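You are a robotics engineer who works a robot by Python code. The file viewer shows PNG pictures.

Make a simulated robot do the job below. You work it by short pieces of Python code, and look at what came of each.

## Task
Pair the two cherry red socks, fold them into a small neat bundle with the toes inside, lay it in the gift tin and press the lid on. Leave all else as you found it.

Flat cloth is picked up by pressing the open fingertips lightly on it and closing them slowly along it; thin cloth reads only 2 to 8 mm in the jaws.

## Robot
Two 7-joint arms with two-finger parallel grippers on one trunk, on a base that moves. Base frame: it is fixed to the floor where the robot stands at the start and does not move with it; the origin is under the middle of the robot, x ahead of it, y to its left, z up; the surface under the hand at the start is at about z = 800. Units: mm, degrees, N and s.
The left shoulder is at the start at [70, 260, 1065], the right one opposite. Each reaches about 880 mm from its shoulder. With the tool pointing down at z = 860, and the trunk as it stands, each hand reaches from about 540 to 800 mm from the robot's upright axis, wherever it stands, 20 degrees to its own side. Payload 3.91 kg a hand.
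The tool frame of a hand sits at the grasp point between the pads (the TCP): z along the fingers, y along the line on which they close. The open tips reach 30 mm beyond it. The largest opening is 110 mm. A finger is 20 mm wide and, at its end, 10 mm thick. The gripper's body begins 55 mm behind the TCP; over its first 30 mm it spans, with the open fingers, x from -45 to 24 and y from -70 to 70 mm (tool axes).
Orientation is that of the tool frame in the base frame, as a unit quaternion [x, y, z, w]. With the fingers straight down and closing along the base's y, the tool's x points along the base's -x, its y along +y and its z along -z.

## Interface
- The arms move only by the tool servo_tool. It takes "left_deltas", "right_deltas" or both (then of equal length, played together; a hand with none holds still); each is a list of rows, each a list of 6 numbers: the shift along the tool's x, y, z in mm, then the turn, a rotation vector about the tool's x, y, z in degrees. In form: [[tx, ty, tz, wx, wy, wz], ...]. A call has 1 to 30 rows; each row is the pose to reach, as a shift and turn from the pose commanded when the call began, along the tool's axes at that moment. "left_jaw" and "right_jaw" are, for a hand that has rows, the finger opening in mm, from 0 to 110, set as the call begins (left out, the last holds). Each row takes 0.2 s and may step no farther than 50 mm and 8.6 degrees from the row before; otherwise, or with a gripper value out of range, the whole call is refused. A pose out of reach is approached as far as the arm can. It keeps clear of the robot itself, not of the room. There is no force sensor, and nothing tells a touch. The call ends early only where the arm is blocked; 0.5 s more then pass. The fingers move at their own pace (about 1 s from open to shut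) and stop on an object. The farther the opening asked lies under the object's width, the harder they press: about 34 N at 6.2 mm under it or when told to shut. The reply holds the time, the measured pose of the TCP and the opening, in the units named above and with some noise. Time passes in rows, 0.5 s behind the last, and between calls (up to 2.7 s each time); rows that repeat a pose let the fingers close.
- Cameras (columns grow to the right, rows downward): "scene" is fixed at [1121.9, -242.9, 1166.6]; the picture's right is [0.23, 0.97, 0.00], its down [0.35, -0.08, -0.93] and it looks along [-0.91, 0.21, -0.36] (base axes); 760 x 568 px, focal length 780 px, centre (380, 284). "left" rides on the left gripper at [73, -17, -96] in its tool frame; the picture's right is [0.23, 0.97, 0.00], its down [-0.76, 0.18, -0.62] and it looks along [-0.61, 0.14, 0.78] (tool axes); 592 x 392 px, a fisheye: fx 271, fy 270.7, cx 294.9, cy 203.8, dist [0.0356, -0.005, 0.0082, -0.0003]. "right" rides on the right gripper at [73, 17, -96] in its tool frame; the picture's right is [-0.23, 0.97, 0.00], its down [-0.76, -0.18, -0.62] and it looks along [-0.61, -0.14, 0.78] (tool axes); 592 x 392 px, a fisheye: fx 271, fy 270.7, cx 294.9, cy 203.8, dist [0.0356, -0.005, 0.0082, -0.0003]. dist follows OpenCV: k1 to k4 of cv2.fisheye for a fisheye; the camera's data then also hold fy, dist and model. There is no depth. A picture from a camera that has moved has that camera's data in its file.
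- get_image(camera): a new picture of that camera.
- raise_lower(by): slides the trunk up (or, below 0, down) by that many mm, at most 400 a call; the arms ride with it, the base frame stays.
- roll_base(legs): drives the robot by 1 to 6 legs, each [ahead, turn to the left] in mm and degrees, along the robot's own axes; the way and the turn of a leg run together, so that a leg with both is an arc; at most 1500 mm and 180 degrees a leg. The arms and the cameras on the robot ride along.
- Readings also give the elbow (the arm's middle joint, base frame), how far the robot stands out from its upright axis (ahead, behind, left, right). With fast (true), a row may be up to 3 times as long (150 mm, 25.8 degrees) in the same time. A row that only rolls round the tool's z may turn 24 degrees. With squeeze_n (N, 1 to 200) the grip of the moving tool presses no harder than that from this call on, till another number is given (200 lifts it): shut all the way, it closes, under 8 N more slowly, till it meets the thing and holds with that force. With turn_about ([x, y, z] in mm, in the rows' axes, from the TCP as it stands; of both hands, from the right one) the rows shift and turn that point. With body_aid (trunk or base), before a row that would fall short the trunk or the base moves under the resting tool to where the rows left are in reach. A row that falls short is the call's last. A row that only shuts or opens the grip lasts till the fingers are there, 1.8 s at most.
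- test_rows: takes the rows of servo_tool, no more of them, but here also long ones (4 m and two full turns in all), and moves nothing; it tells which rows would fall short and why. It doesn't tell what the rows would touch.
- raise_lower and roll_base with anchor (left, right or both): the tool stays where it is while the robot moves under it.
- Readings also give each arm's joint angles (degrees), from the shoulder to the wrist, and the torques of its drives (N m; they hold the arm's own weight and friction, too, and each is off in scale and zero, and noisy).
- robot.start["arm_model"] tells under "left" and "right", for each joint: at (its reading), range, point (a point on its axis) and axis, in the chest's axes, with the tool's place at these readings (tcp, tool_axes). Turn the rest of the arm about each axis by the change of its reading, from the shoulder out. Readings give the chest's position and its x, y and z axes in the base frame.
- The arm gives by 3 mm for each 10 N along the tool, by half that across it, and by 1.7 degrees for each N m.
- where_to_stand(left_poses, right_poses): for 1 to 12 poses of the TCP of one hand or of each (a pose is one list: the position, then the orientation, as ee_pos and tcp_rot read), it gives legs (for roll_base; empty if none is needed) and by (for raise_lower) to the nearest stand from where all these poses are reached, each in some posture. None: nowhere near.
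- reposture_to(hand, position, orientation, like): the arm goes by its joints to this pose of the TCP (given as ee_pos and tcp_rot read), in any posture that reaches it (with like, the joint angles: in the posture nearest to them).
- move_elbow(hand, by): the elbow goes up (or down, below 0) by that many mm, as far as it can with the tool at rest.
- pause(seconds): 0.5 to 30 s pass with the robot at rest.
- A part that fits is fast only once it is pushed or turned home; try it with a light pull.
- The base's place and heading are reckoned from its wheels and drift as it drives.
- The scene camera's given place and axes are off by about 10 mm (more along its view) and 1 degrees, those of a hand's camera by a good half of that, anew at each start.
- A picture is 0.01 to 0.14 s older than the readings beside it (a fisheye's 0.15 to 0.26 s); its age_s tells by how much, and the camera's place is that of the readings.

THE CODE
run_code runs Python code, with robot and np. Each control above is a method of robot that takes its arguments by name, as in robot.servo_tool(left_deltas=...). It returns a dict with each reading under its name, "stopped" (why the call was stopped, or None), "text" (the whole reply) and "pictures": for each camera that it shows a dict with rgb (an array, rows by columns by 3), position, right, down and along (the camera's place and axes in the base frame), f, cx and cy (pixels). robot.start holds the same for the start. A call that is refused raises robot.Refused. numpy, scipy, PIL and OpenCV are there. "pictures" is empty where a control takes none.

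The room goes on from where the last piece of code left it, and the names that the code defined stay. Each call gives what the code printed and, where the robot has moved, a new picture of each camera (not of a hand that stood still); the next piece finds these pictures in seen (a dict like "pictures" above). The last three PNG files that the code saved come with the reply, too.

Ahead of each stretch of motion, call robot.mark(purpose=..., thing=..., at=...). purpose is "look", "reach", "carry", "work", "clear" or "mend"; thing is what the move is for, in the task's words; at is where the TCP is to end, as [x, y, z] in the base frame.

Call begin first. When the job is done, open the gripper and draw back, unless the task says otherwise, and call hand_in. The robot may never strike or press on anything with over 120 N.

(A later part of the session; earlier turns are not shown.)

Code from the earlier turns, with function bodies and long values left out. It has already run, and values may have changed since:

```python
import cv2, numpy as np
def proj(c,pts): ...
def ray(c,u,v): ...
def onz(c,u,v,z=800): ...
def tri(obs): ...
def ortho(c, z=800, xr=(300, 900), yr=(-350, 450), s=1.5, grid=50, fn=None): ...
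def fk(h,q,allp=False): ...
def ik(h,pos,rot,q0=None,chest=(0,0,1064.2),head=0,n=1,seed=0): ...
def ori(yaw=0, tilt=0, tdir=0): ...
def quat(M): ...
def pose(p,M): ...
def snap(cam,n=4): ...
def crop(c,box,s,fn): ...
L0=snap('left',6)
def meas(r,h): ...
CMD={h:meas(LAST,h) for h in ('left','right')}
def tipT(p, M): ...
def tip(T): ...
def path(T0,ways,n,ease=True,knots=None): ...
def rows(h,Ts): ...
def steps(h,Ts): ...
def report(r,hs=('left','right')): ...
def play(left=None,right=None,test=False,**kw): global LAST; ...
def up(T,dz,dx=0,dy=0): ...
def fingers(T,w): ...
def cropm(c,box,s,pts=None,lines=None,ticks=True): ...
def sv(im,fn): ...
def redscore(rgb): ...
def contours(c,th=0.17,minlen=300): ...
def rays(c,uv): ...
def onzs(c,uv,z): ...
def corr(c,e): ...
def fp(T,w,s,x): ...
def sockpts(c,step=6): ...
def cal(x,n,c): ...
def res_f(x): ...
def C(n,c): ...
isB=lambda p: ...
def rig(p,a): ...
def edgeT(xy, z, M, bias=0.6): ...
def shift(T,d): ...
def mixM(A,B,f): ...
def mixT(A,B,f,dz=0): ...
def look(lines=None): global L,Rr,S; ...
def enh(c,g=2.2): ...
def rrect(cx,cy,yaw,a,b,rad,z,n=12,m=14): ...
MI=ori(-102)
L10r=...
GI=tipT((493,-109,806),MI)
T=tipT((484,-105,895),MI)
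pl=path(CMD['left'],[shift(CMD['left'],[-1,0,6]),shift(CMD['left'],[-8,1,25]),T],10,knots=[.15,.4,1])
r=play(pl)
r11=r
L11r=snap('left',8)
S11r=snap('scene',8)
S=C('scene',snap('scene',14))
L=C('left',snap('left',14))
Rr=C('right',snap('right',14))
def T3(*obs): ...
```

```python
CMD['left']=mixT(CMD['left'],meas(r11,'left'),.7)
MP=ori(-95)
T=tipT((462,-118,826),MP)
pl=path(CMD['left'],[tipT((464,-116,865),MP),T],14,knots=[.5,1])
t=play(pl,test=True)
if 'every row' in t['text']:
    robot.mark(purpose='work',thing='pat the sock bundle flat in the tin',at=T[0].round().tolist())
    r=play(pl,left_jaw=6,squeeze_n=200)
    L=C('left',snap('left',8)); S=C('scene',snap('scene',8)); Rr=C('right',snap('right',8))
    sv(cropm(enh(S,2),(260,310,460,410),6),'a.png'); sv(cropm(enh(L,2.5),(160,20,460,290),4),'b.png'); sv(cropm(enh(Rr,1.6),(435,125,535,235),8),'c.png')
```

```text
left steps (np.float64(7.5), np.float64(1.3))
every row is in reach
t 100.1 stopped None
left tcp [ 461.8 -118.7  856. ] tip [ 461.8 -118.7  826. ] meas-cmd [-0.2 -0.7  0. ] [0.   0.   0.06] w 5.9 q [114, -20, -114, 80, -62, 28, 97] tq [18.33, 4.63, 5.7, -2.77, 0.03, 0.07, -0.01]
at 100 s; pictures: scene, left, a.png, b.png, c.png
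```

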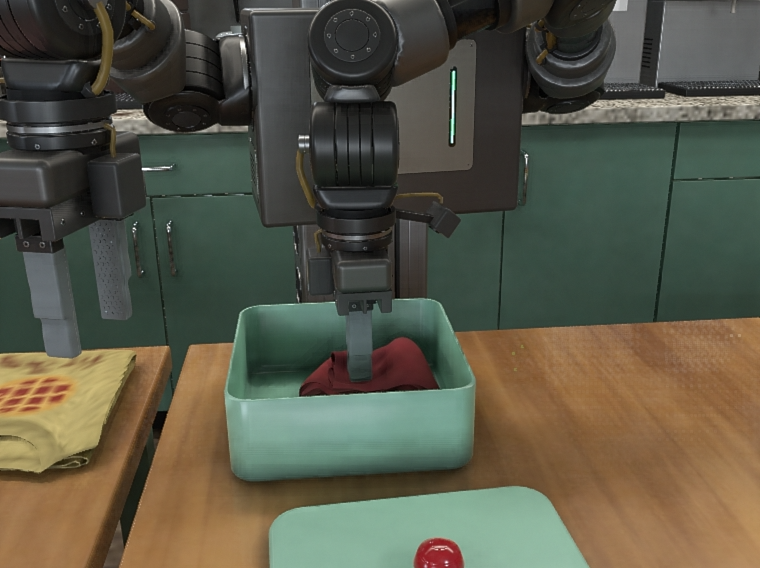

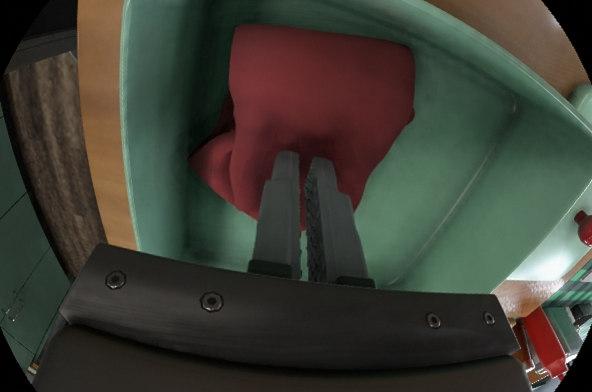

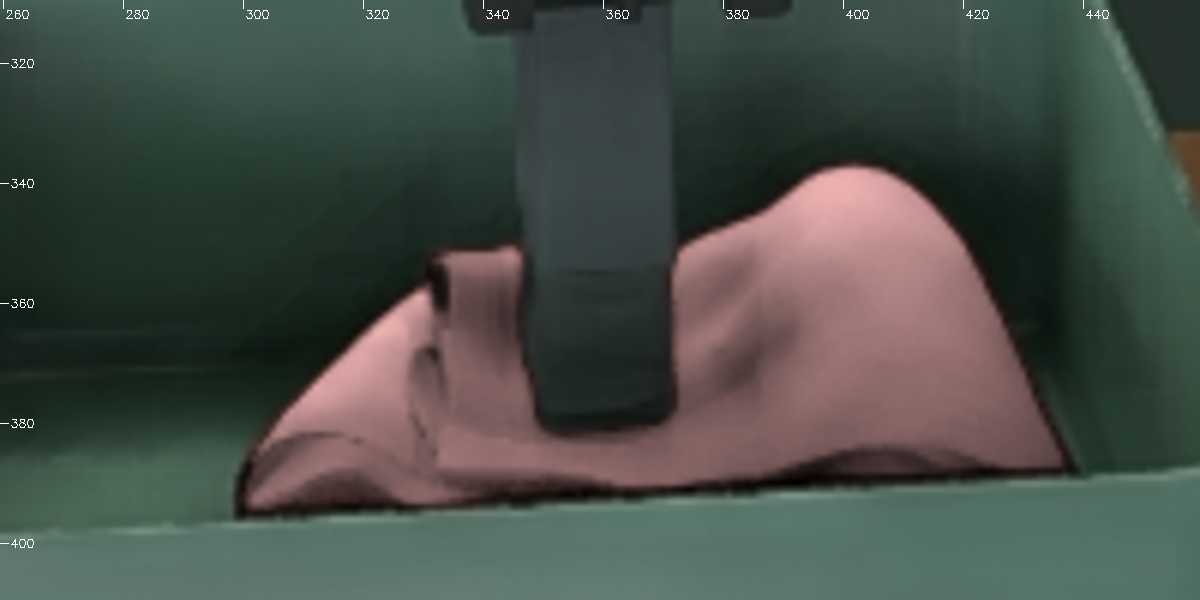

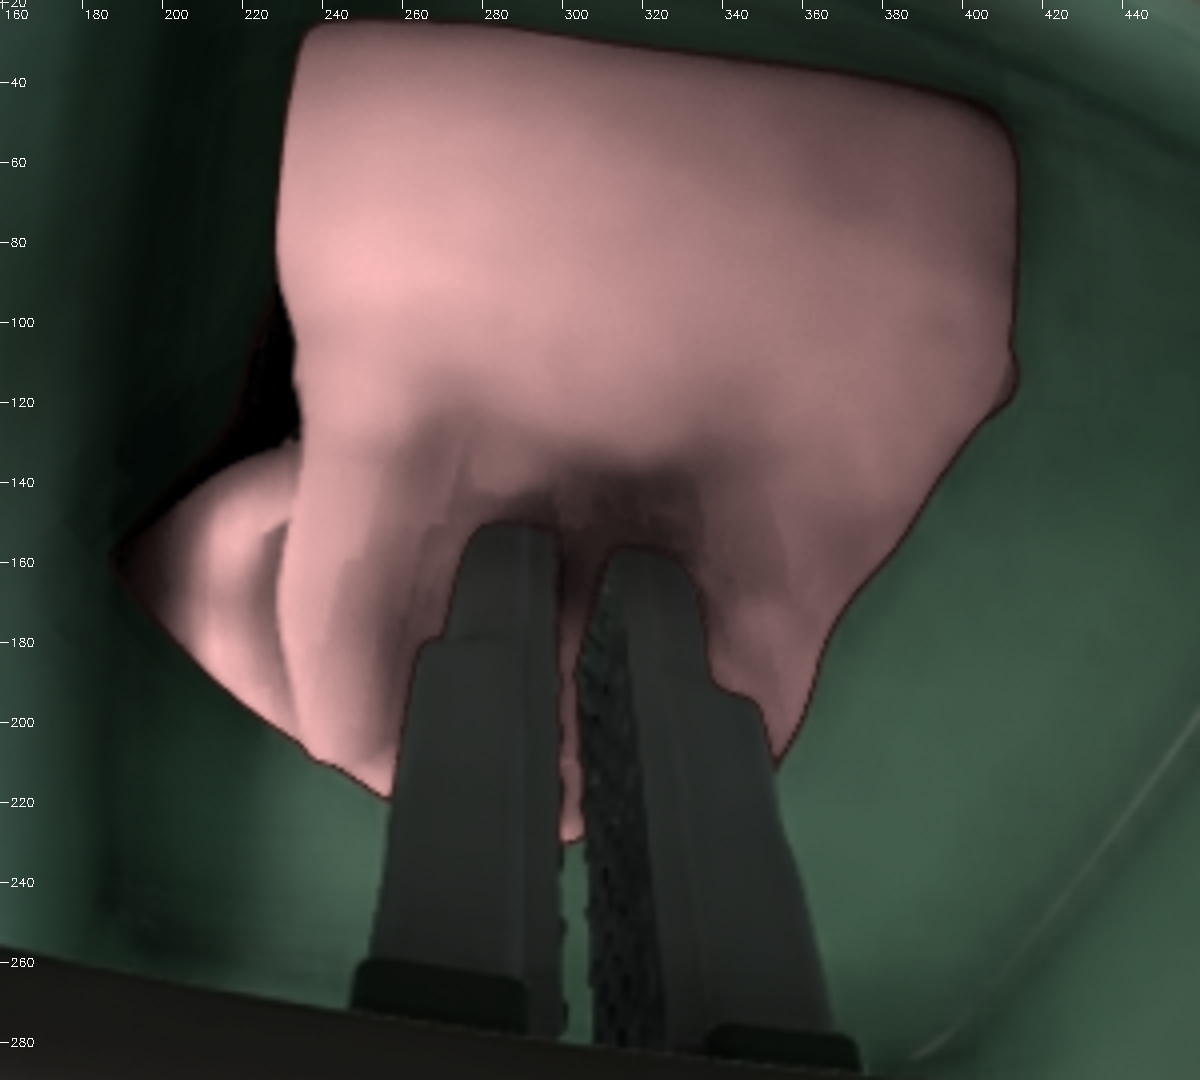

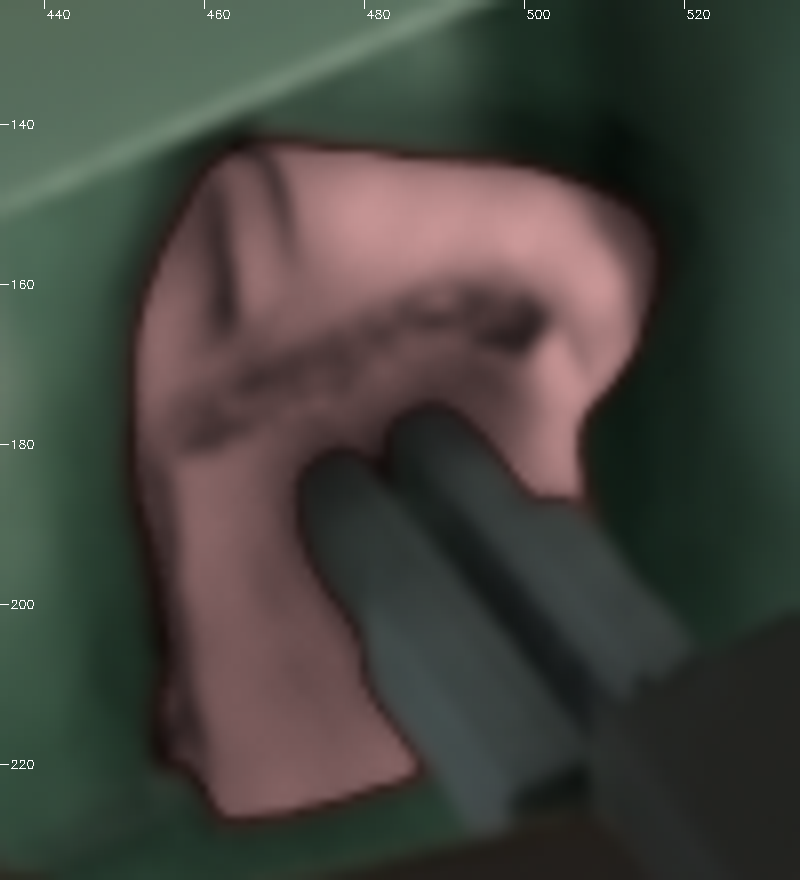

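```python
MP=ori(-92)
ways=[tipT((462,-116,852),MP),tipT((463,-90,866),MP),tipT((464,-63,853),MP),tipT((464,-66,837),MP),tipT((464,-80,832),MP),tipT((464,-94,830),MP)]
pl=path(CMD['left'],ways,24,knots=[.17,.33,.5,.66,.83,1])
t=play(pl,test=True)
if 'every row' in t['text']:
    robot.mark(purpose='mend',thing='cuff flap of the sock bundle (draw it over the toe tip)',at=ways[-1][0].round().tolist())
    r=play(pl,left_jaw=22)
    L=C('left',snap('left',8)); S=C('scene',snap('scene',8)); Rr=C('right',snap('right',8))
    sv(cropm(enh(S,2),(260,310,460,410),6),'a.png'); sv(cropm(enh(L,2.5),(160,20,460,290),4),'b.png'); sv(cropm(enh(Rr,1.6),(435,125,535,235),8),'c.png')
```

```text
left steps (np.float64(12.2), np.float64(0.9))
every row is in reach
t 105.2 stopped None
left tcp [464.4 -94.3 859.1] tip [464.4 -94.2 829.1] meas-cmd [ 0.4 -0.3 -0.9] [ 0.16 -0.   -0.35] w 22.2 q [114, -16, -113, 84, -62, 26, 100] tq [19.53, 4.52, 6.69, -2.62, 0.03, 0.07, 0.0]
at 105 s; pictures: scene, left, a.png, b.png, c.png
```

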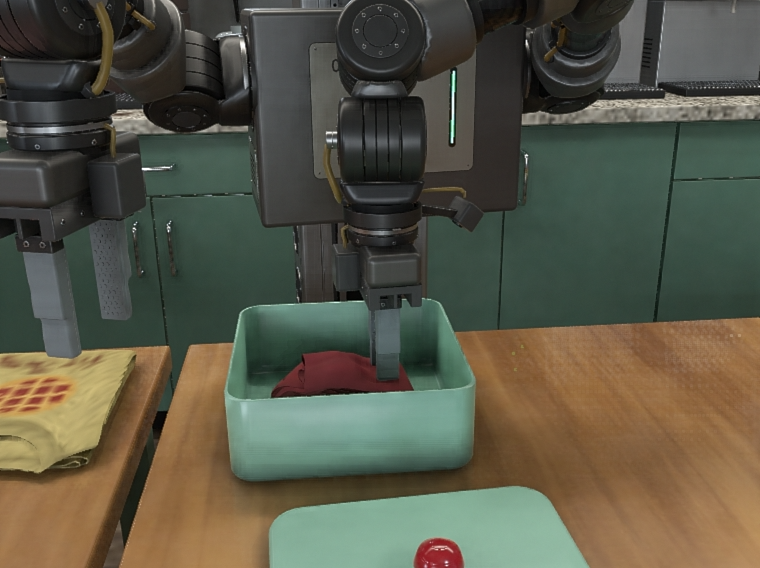

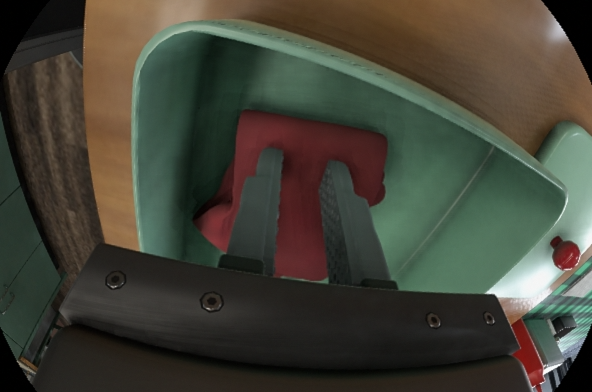

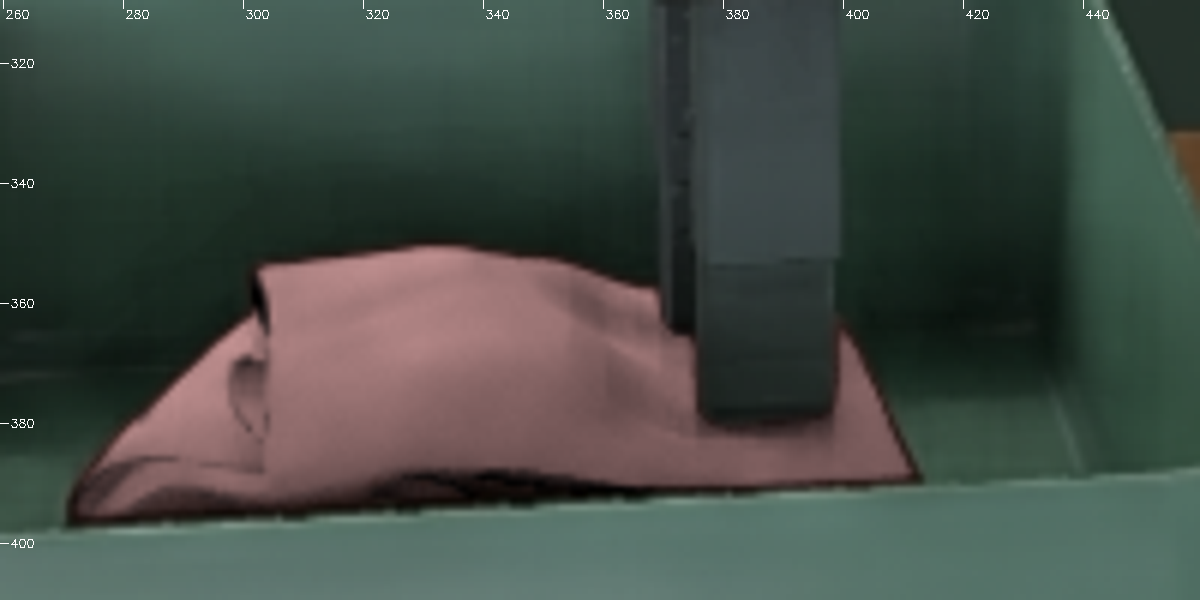

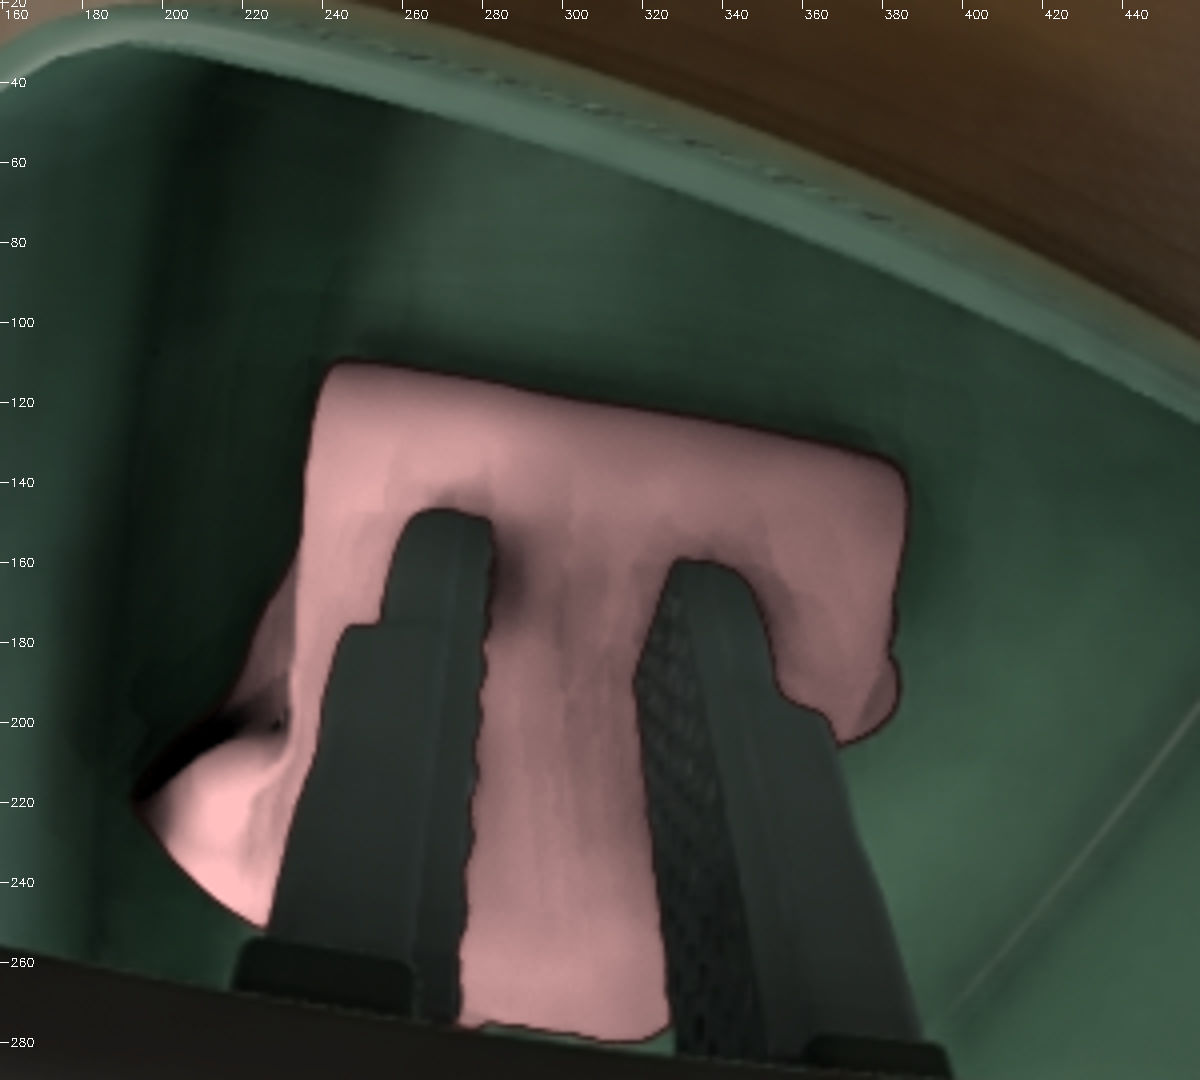

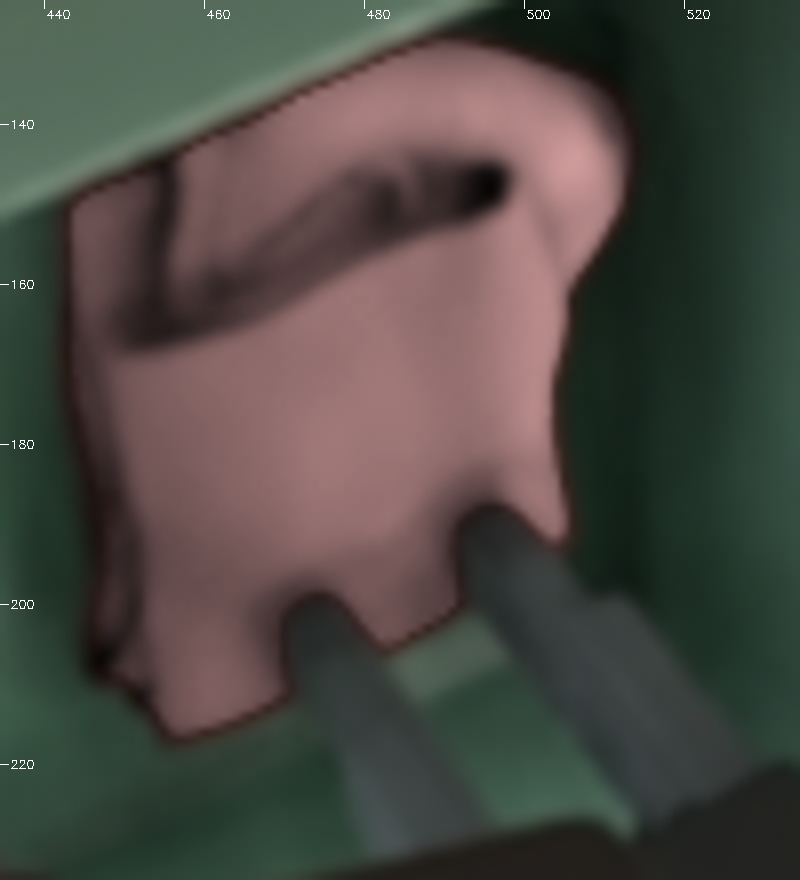

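```python
T=tipT((470,-112,895),MP)
pl=path(CMD['left'],[up(CMD['left'],22),T],8,knots=[.4,1])
robot.mark(purpose='clear',thing='sock bundle in the gift tin',at=T[0].round().tolist())
r=play(pl)
r12=r; L12r=snap('left',14); L=C('left',L12r); S12r=snap('scene',16); S=C('scene',S12r); R12r=snap('right',16); Rr=C('right',R12r)
sv(cropm(enh(S,2),(260,330,420,405),8),'a.png'); sv(cropm(enh(L,2.5),(180,60,400,260),5),'b.png'); sv(cropm(enh(Rr,1.6),(435,125,535,235),8),'c.png')
```

```text
t 107.2 stopped None
left tcp [ 469.7 -111.7  924.2] tip [ 469.7 -111.6  894.2] meas-cmd [-0.3  0.3 -0.8] [ 0.16 -0.   -0.35] w 22.2 q [122, -18, -112, 78, -65, 36, 96] tq [19.62, 6.25, 5.99, -3.76, -0.03, 0.11, 0.0]
at 107 s; pictures: scene, left, a.png, b.png, c.png
```

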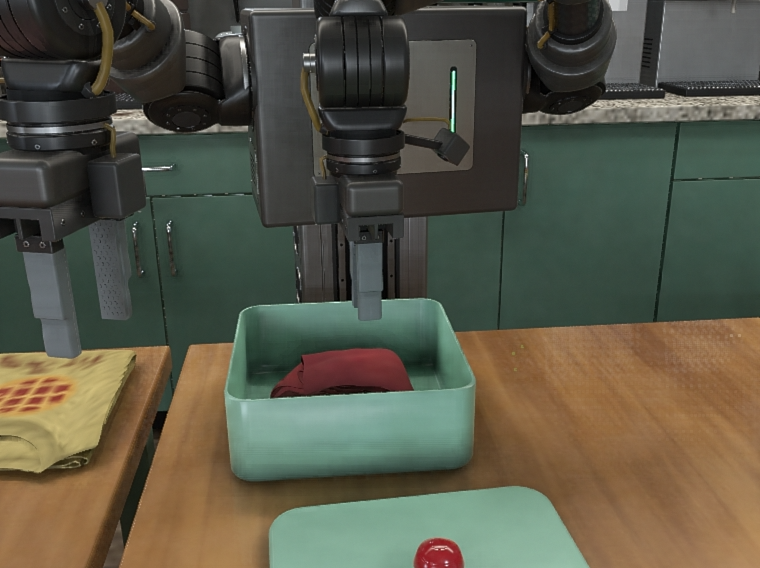

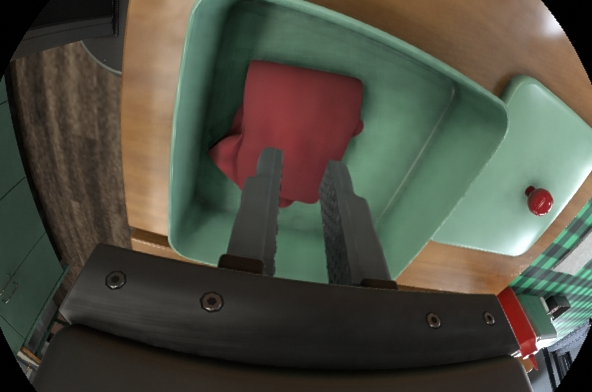

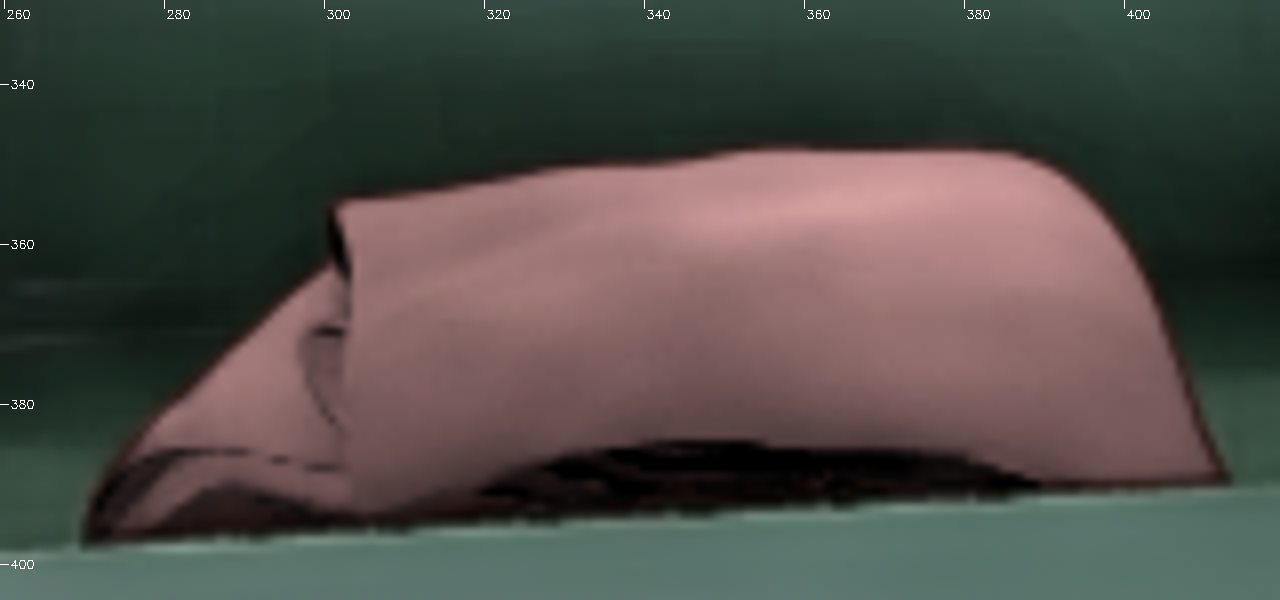

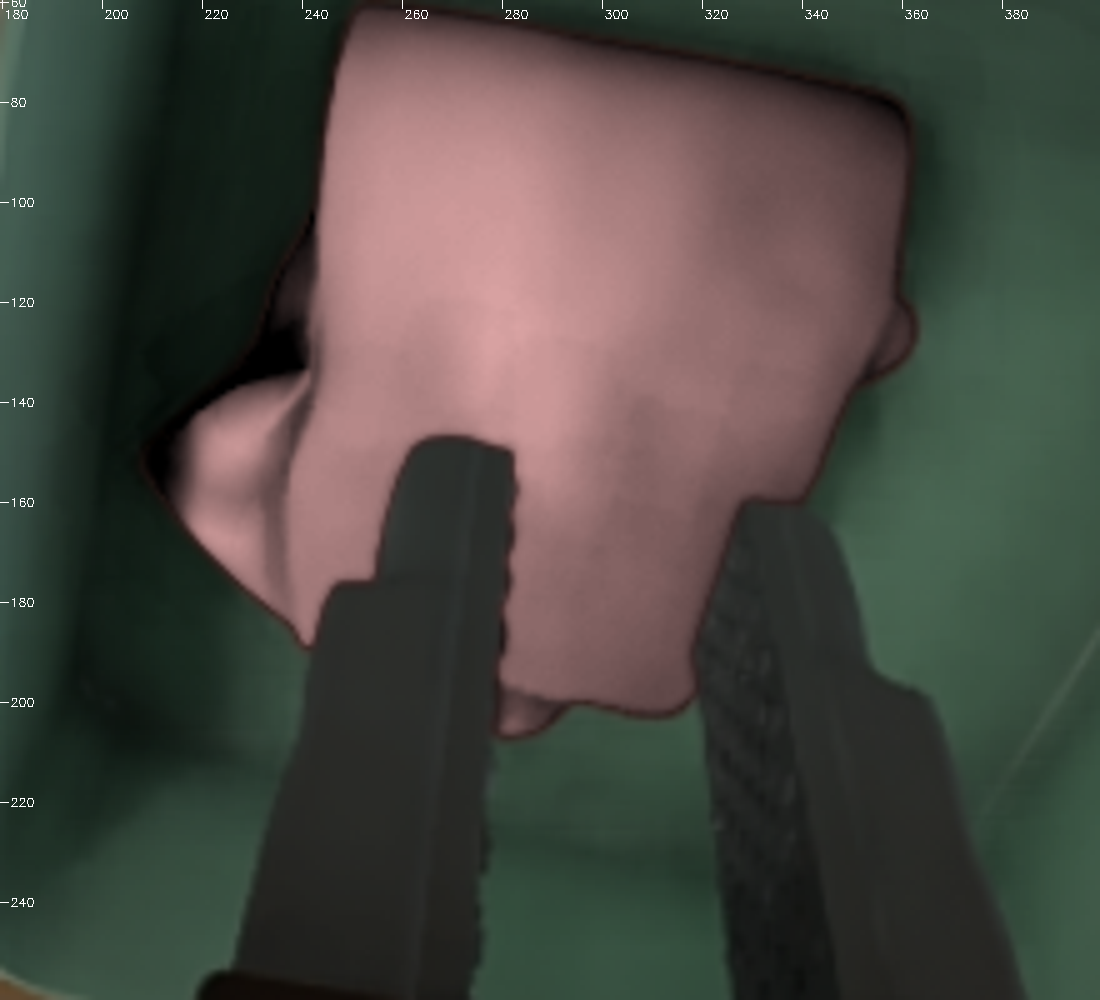

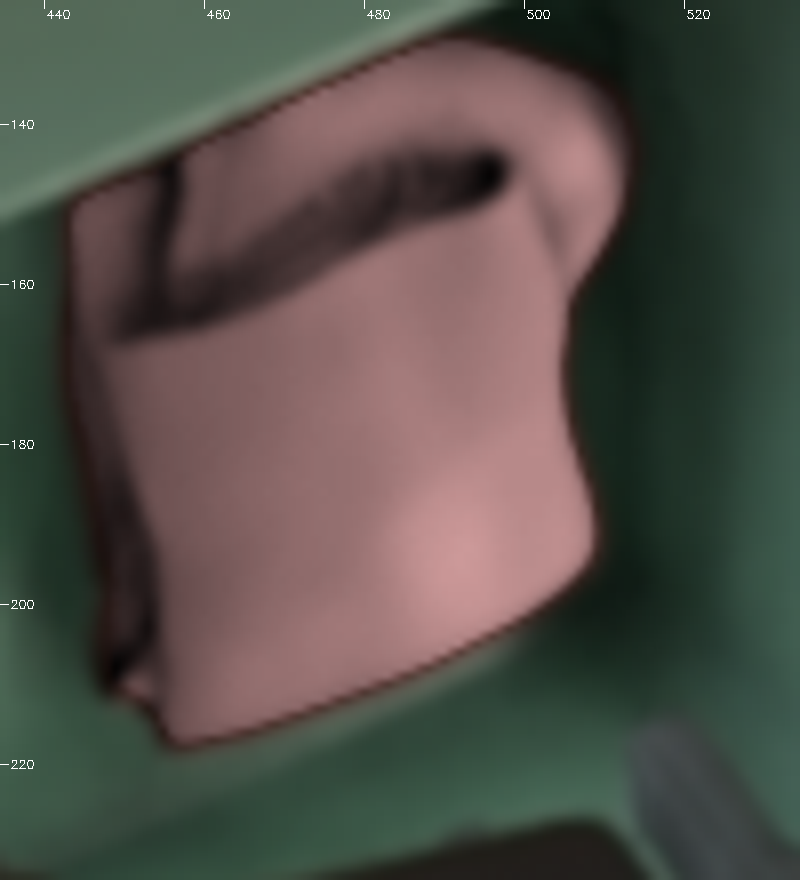

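```python
sv(cropm(C('left',L10r),(400,15,592,235),5),'a.png')
ortho(C('left',L0),z=815,xr=(610,890),yr=(-260,20),s=4,grid=25,fn='b.png')
ortho(C('left',L10r),z=815,xr=(610,890),yr=(-260,20),s=4,grid=25,fn='c.png')
```

```text
at 107 s; pictures: a.png, b.png, c.png
```

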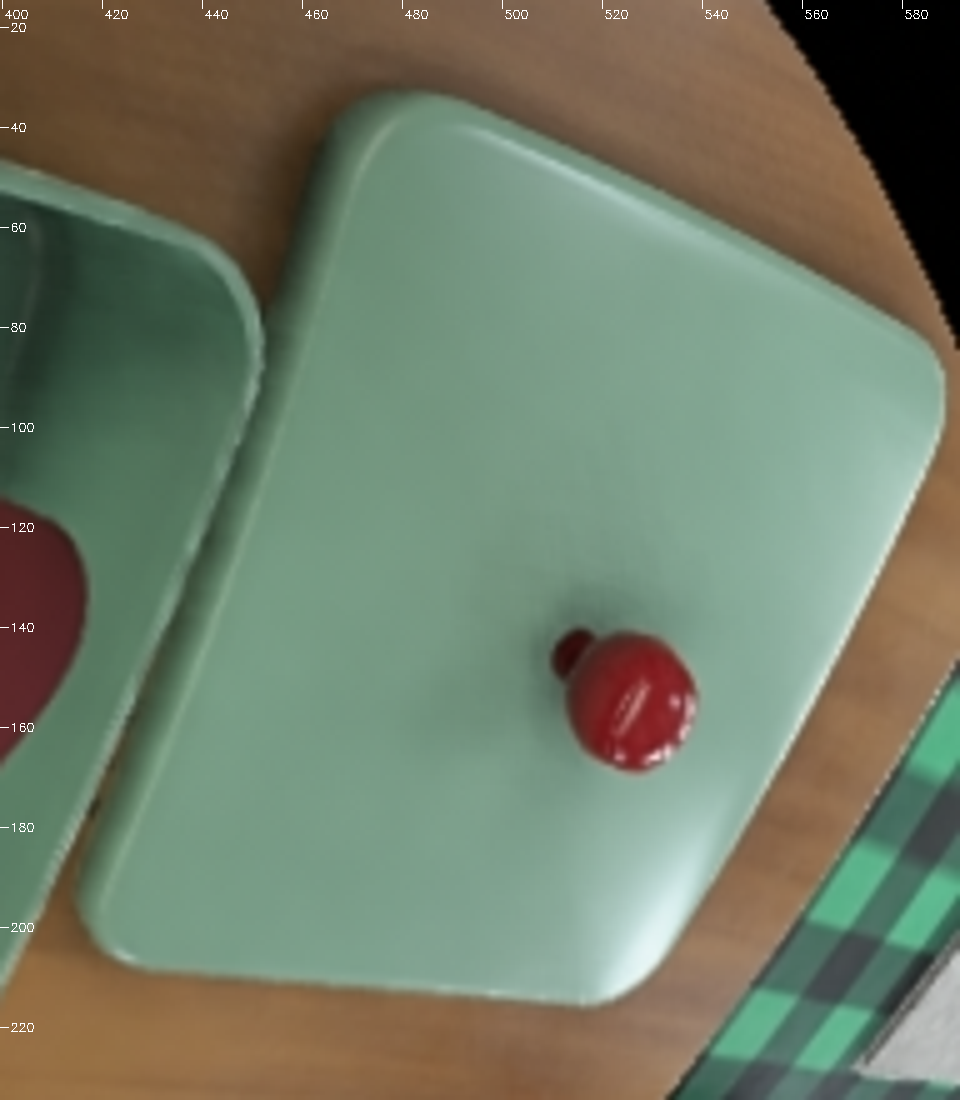

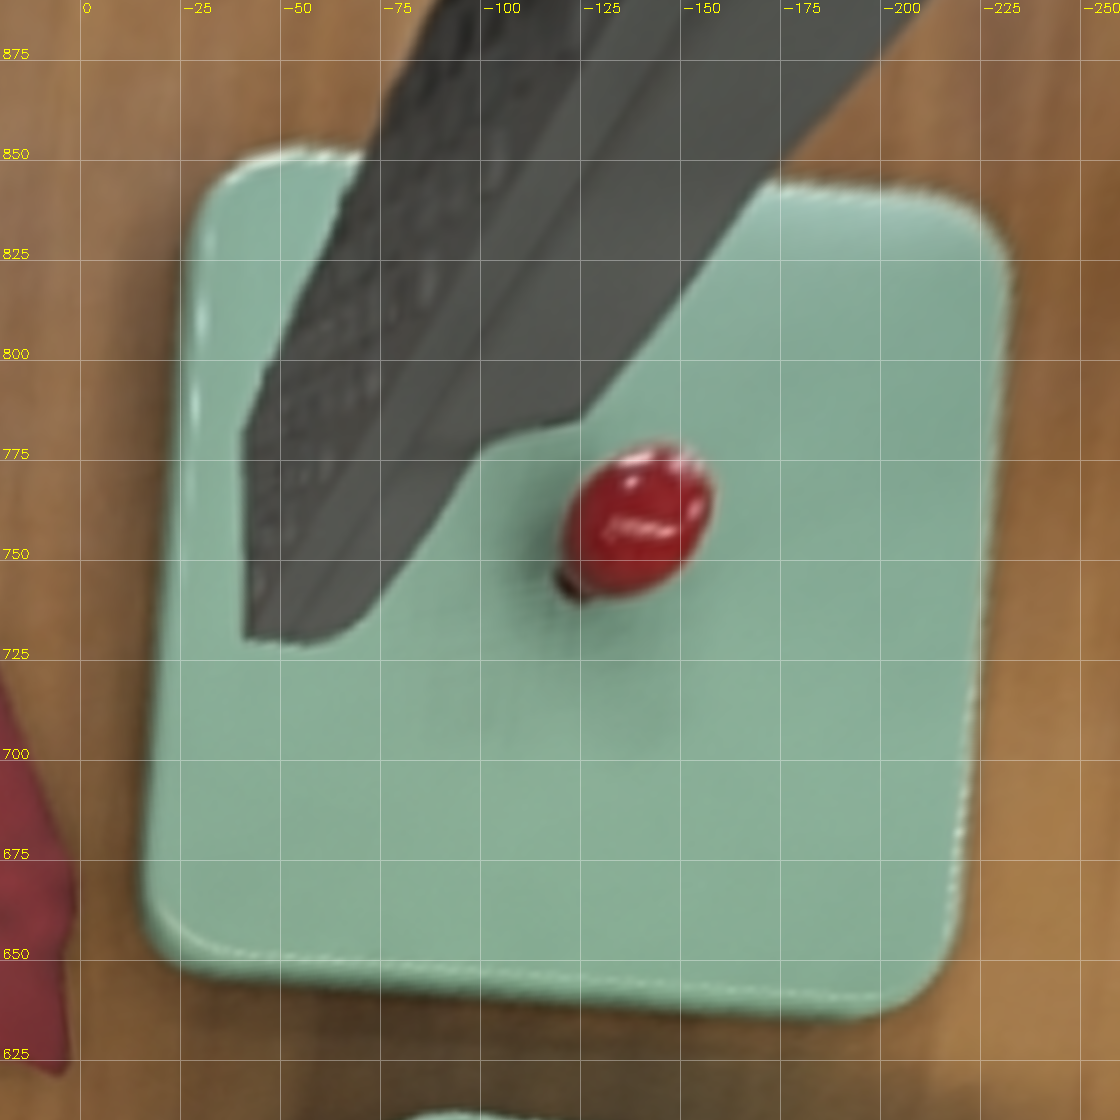

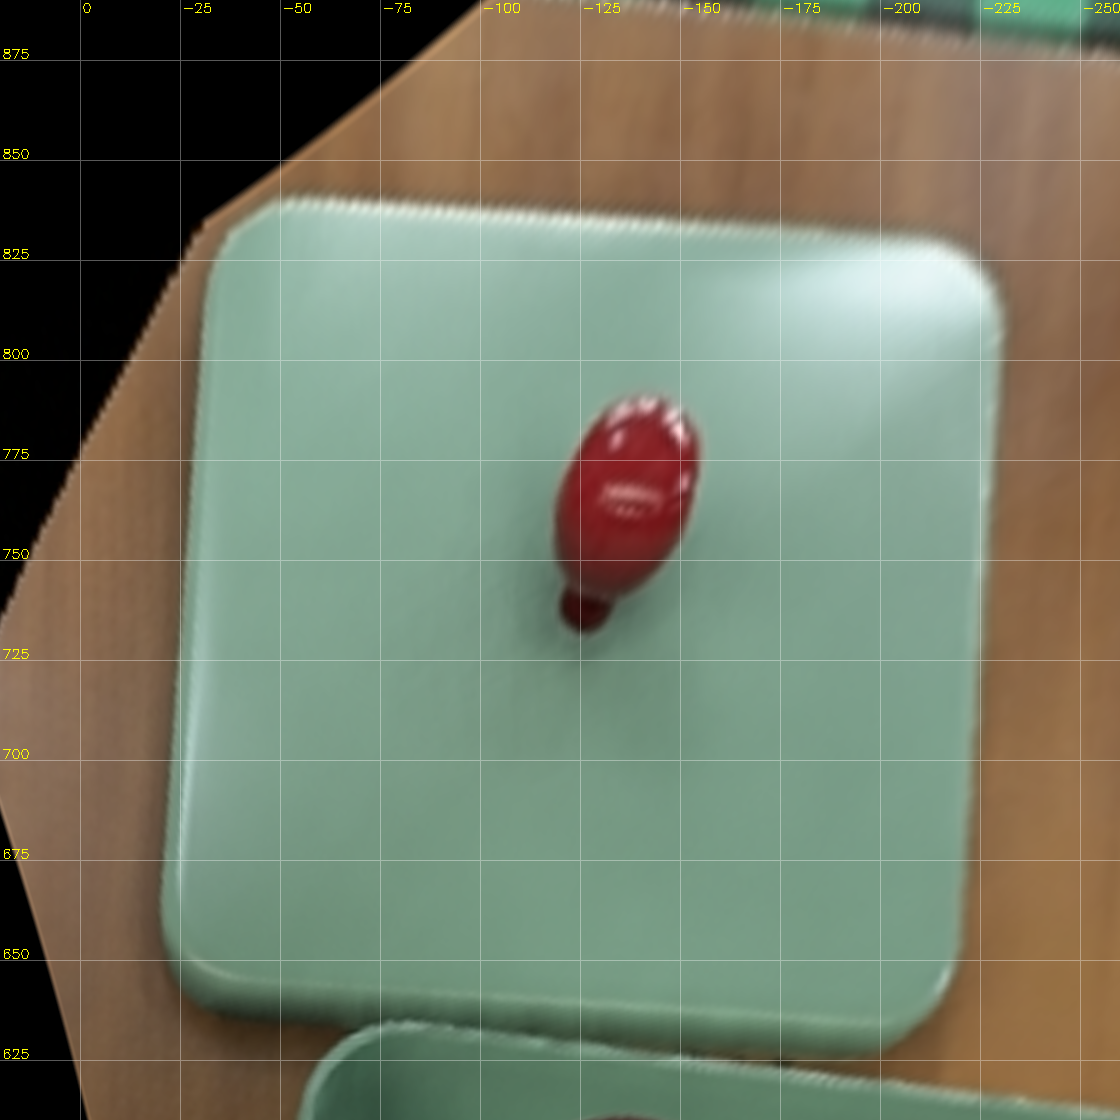

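```python
MLp=ori(-97.5,48,262.5); LP=tipT((536,85,930),MLp)
MK=ori(25,17,25); KN=np.array([743,-125,837.])
def knobT(k,M,depth=14): return (np.array(k,float)-(30-depth)*M[:,2],M)   # tips reach 'depth' past the ball's centre
GK=knobT(KN,MK); HK=(GK[0]-MK[:,2]*20+[0,0,35],MK)
n=18
pl=path(CMD['left'],[tipT((485,-50,918),ori(-95,12,262)),LP],n)
pr=path(CMD['right'],[HK],n)
MK2=ori(25-4,17,25-4); PK=knobT((492,-132,900),MK2)
t=play(pl,pr,test=True)
t=play(pl[::3]+[LP]*6,pr[::3]+[HK,GK,up(GK,60,-30),up(PK,35,100),up(PK,20),up(PK,-8)],test=True)
```

```text
left steps (np.float64(19.4), np.float64(3.7))
right steps (np.float64(19.0), np.float64(3.2))
every row is in reach
left steps (np.float64(55.0), np.float64(11.0))
right steps (np.float64(127.1), np.float64(9.6))
every row is in reach
at 107 s; pictures: scene
```

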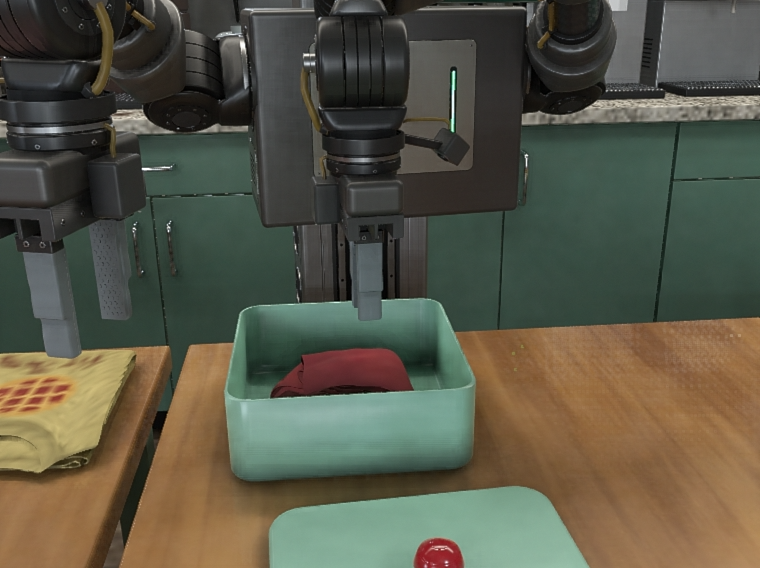

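```python
robot.mark(purpose='reach',thing='knob of the lid',at=GK[0].round().tolist())
r=play(pl,pr,left_jaw=110,right_jaw=56)
r13=r; L13r=snap('left',10); R13r=snap('right',10); S13r=snap('scene',10)
sv(cropm(C('left',L13r),(60,40,560,280),3),'a.png'); sv(cropm(C('right',R13r),(60,0,560,280),3),'b.png')
```

```text
t 111.1 stopped None
left tcp [539.9 105.3 949.9] tip [537.   83.2 929.8] meas-cmd [ 1.  -1.8 -0.2] [ 0.09 -0.1  -0.09] w 109.6 q [106, 38, -104, 99, -38, 36, 72] tq [21.13, -1.84, 9.74, -1.01, 1.58, 0.34, 0.09]
right tcp [ 731.6 -130.1  903.4] tip [ 739.5 -126.5  874.7] meas-cmd [-1.9 -0.7 -3. ] [-0.12  0.02 -0.03] w 56.0 q [107, 4, -119, 47, -63, 25, 115] tq [25.71, 1.45, 5.06, -3.5, 0.58, -0.23, 0.02]
at 111 s; pictures: scene, right, left, a.png, b.png
```

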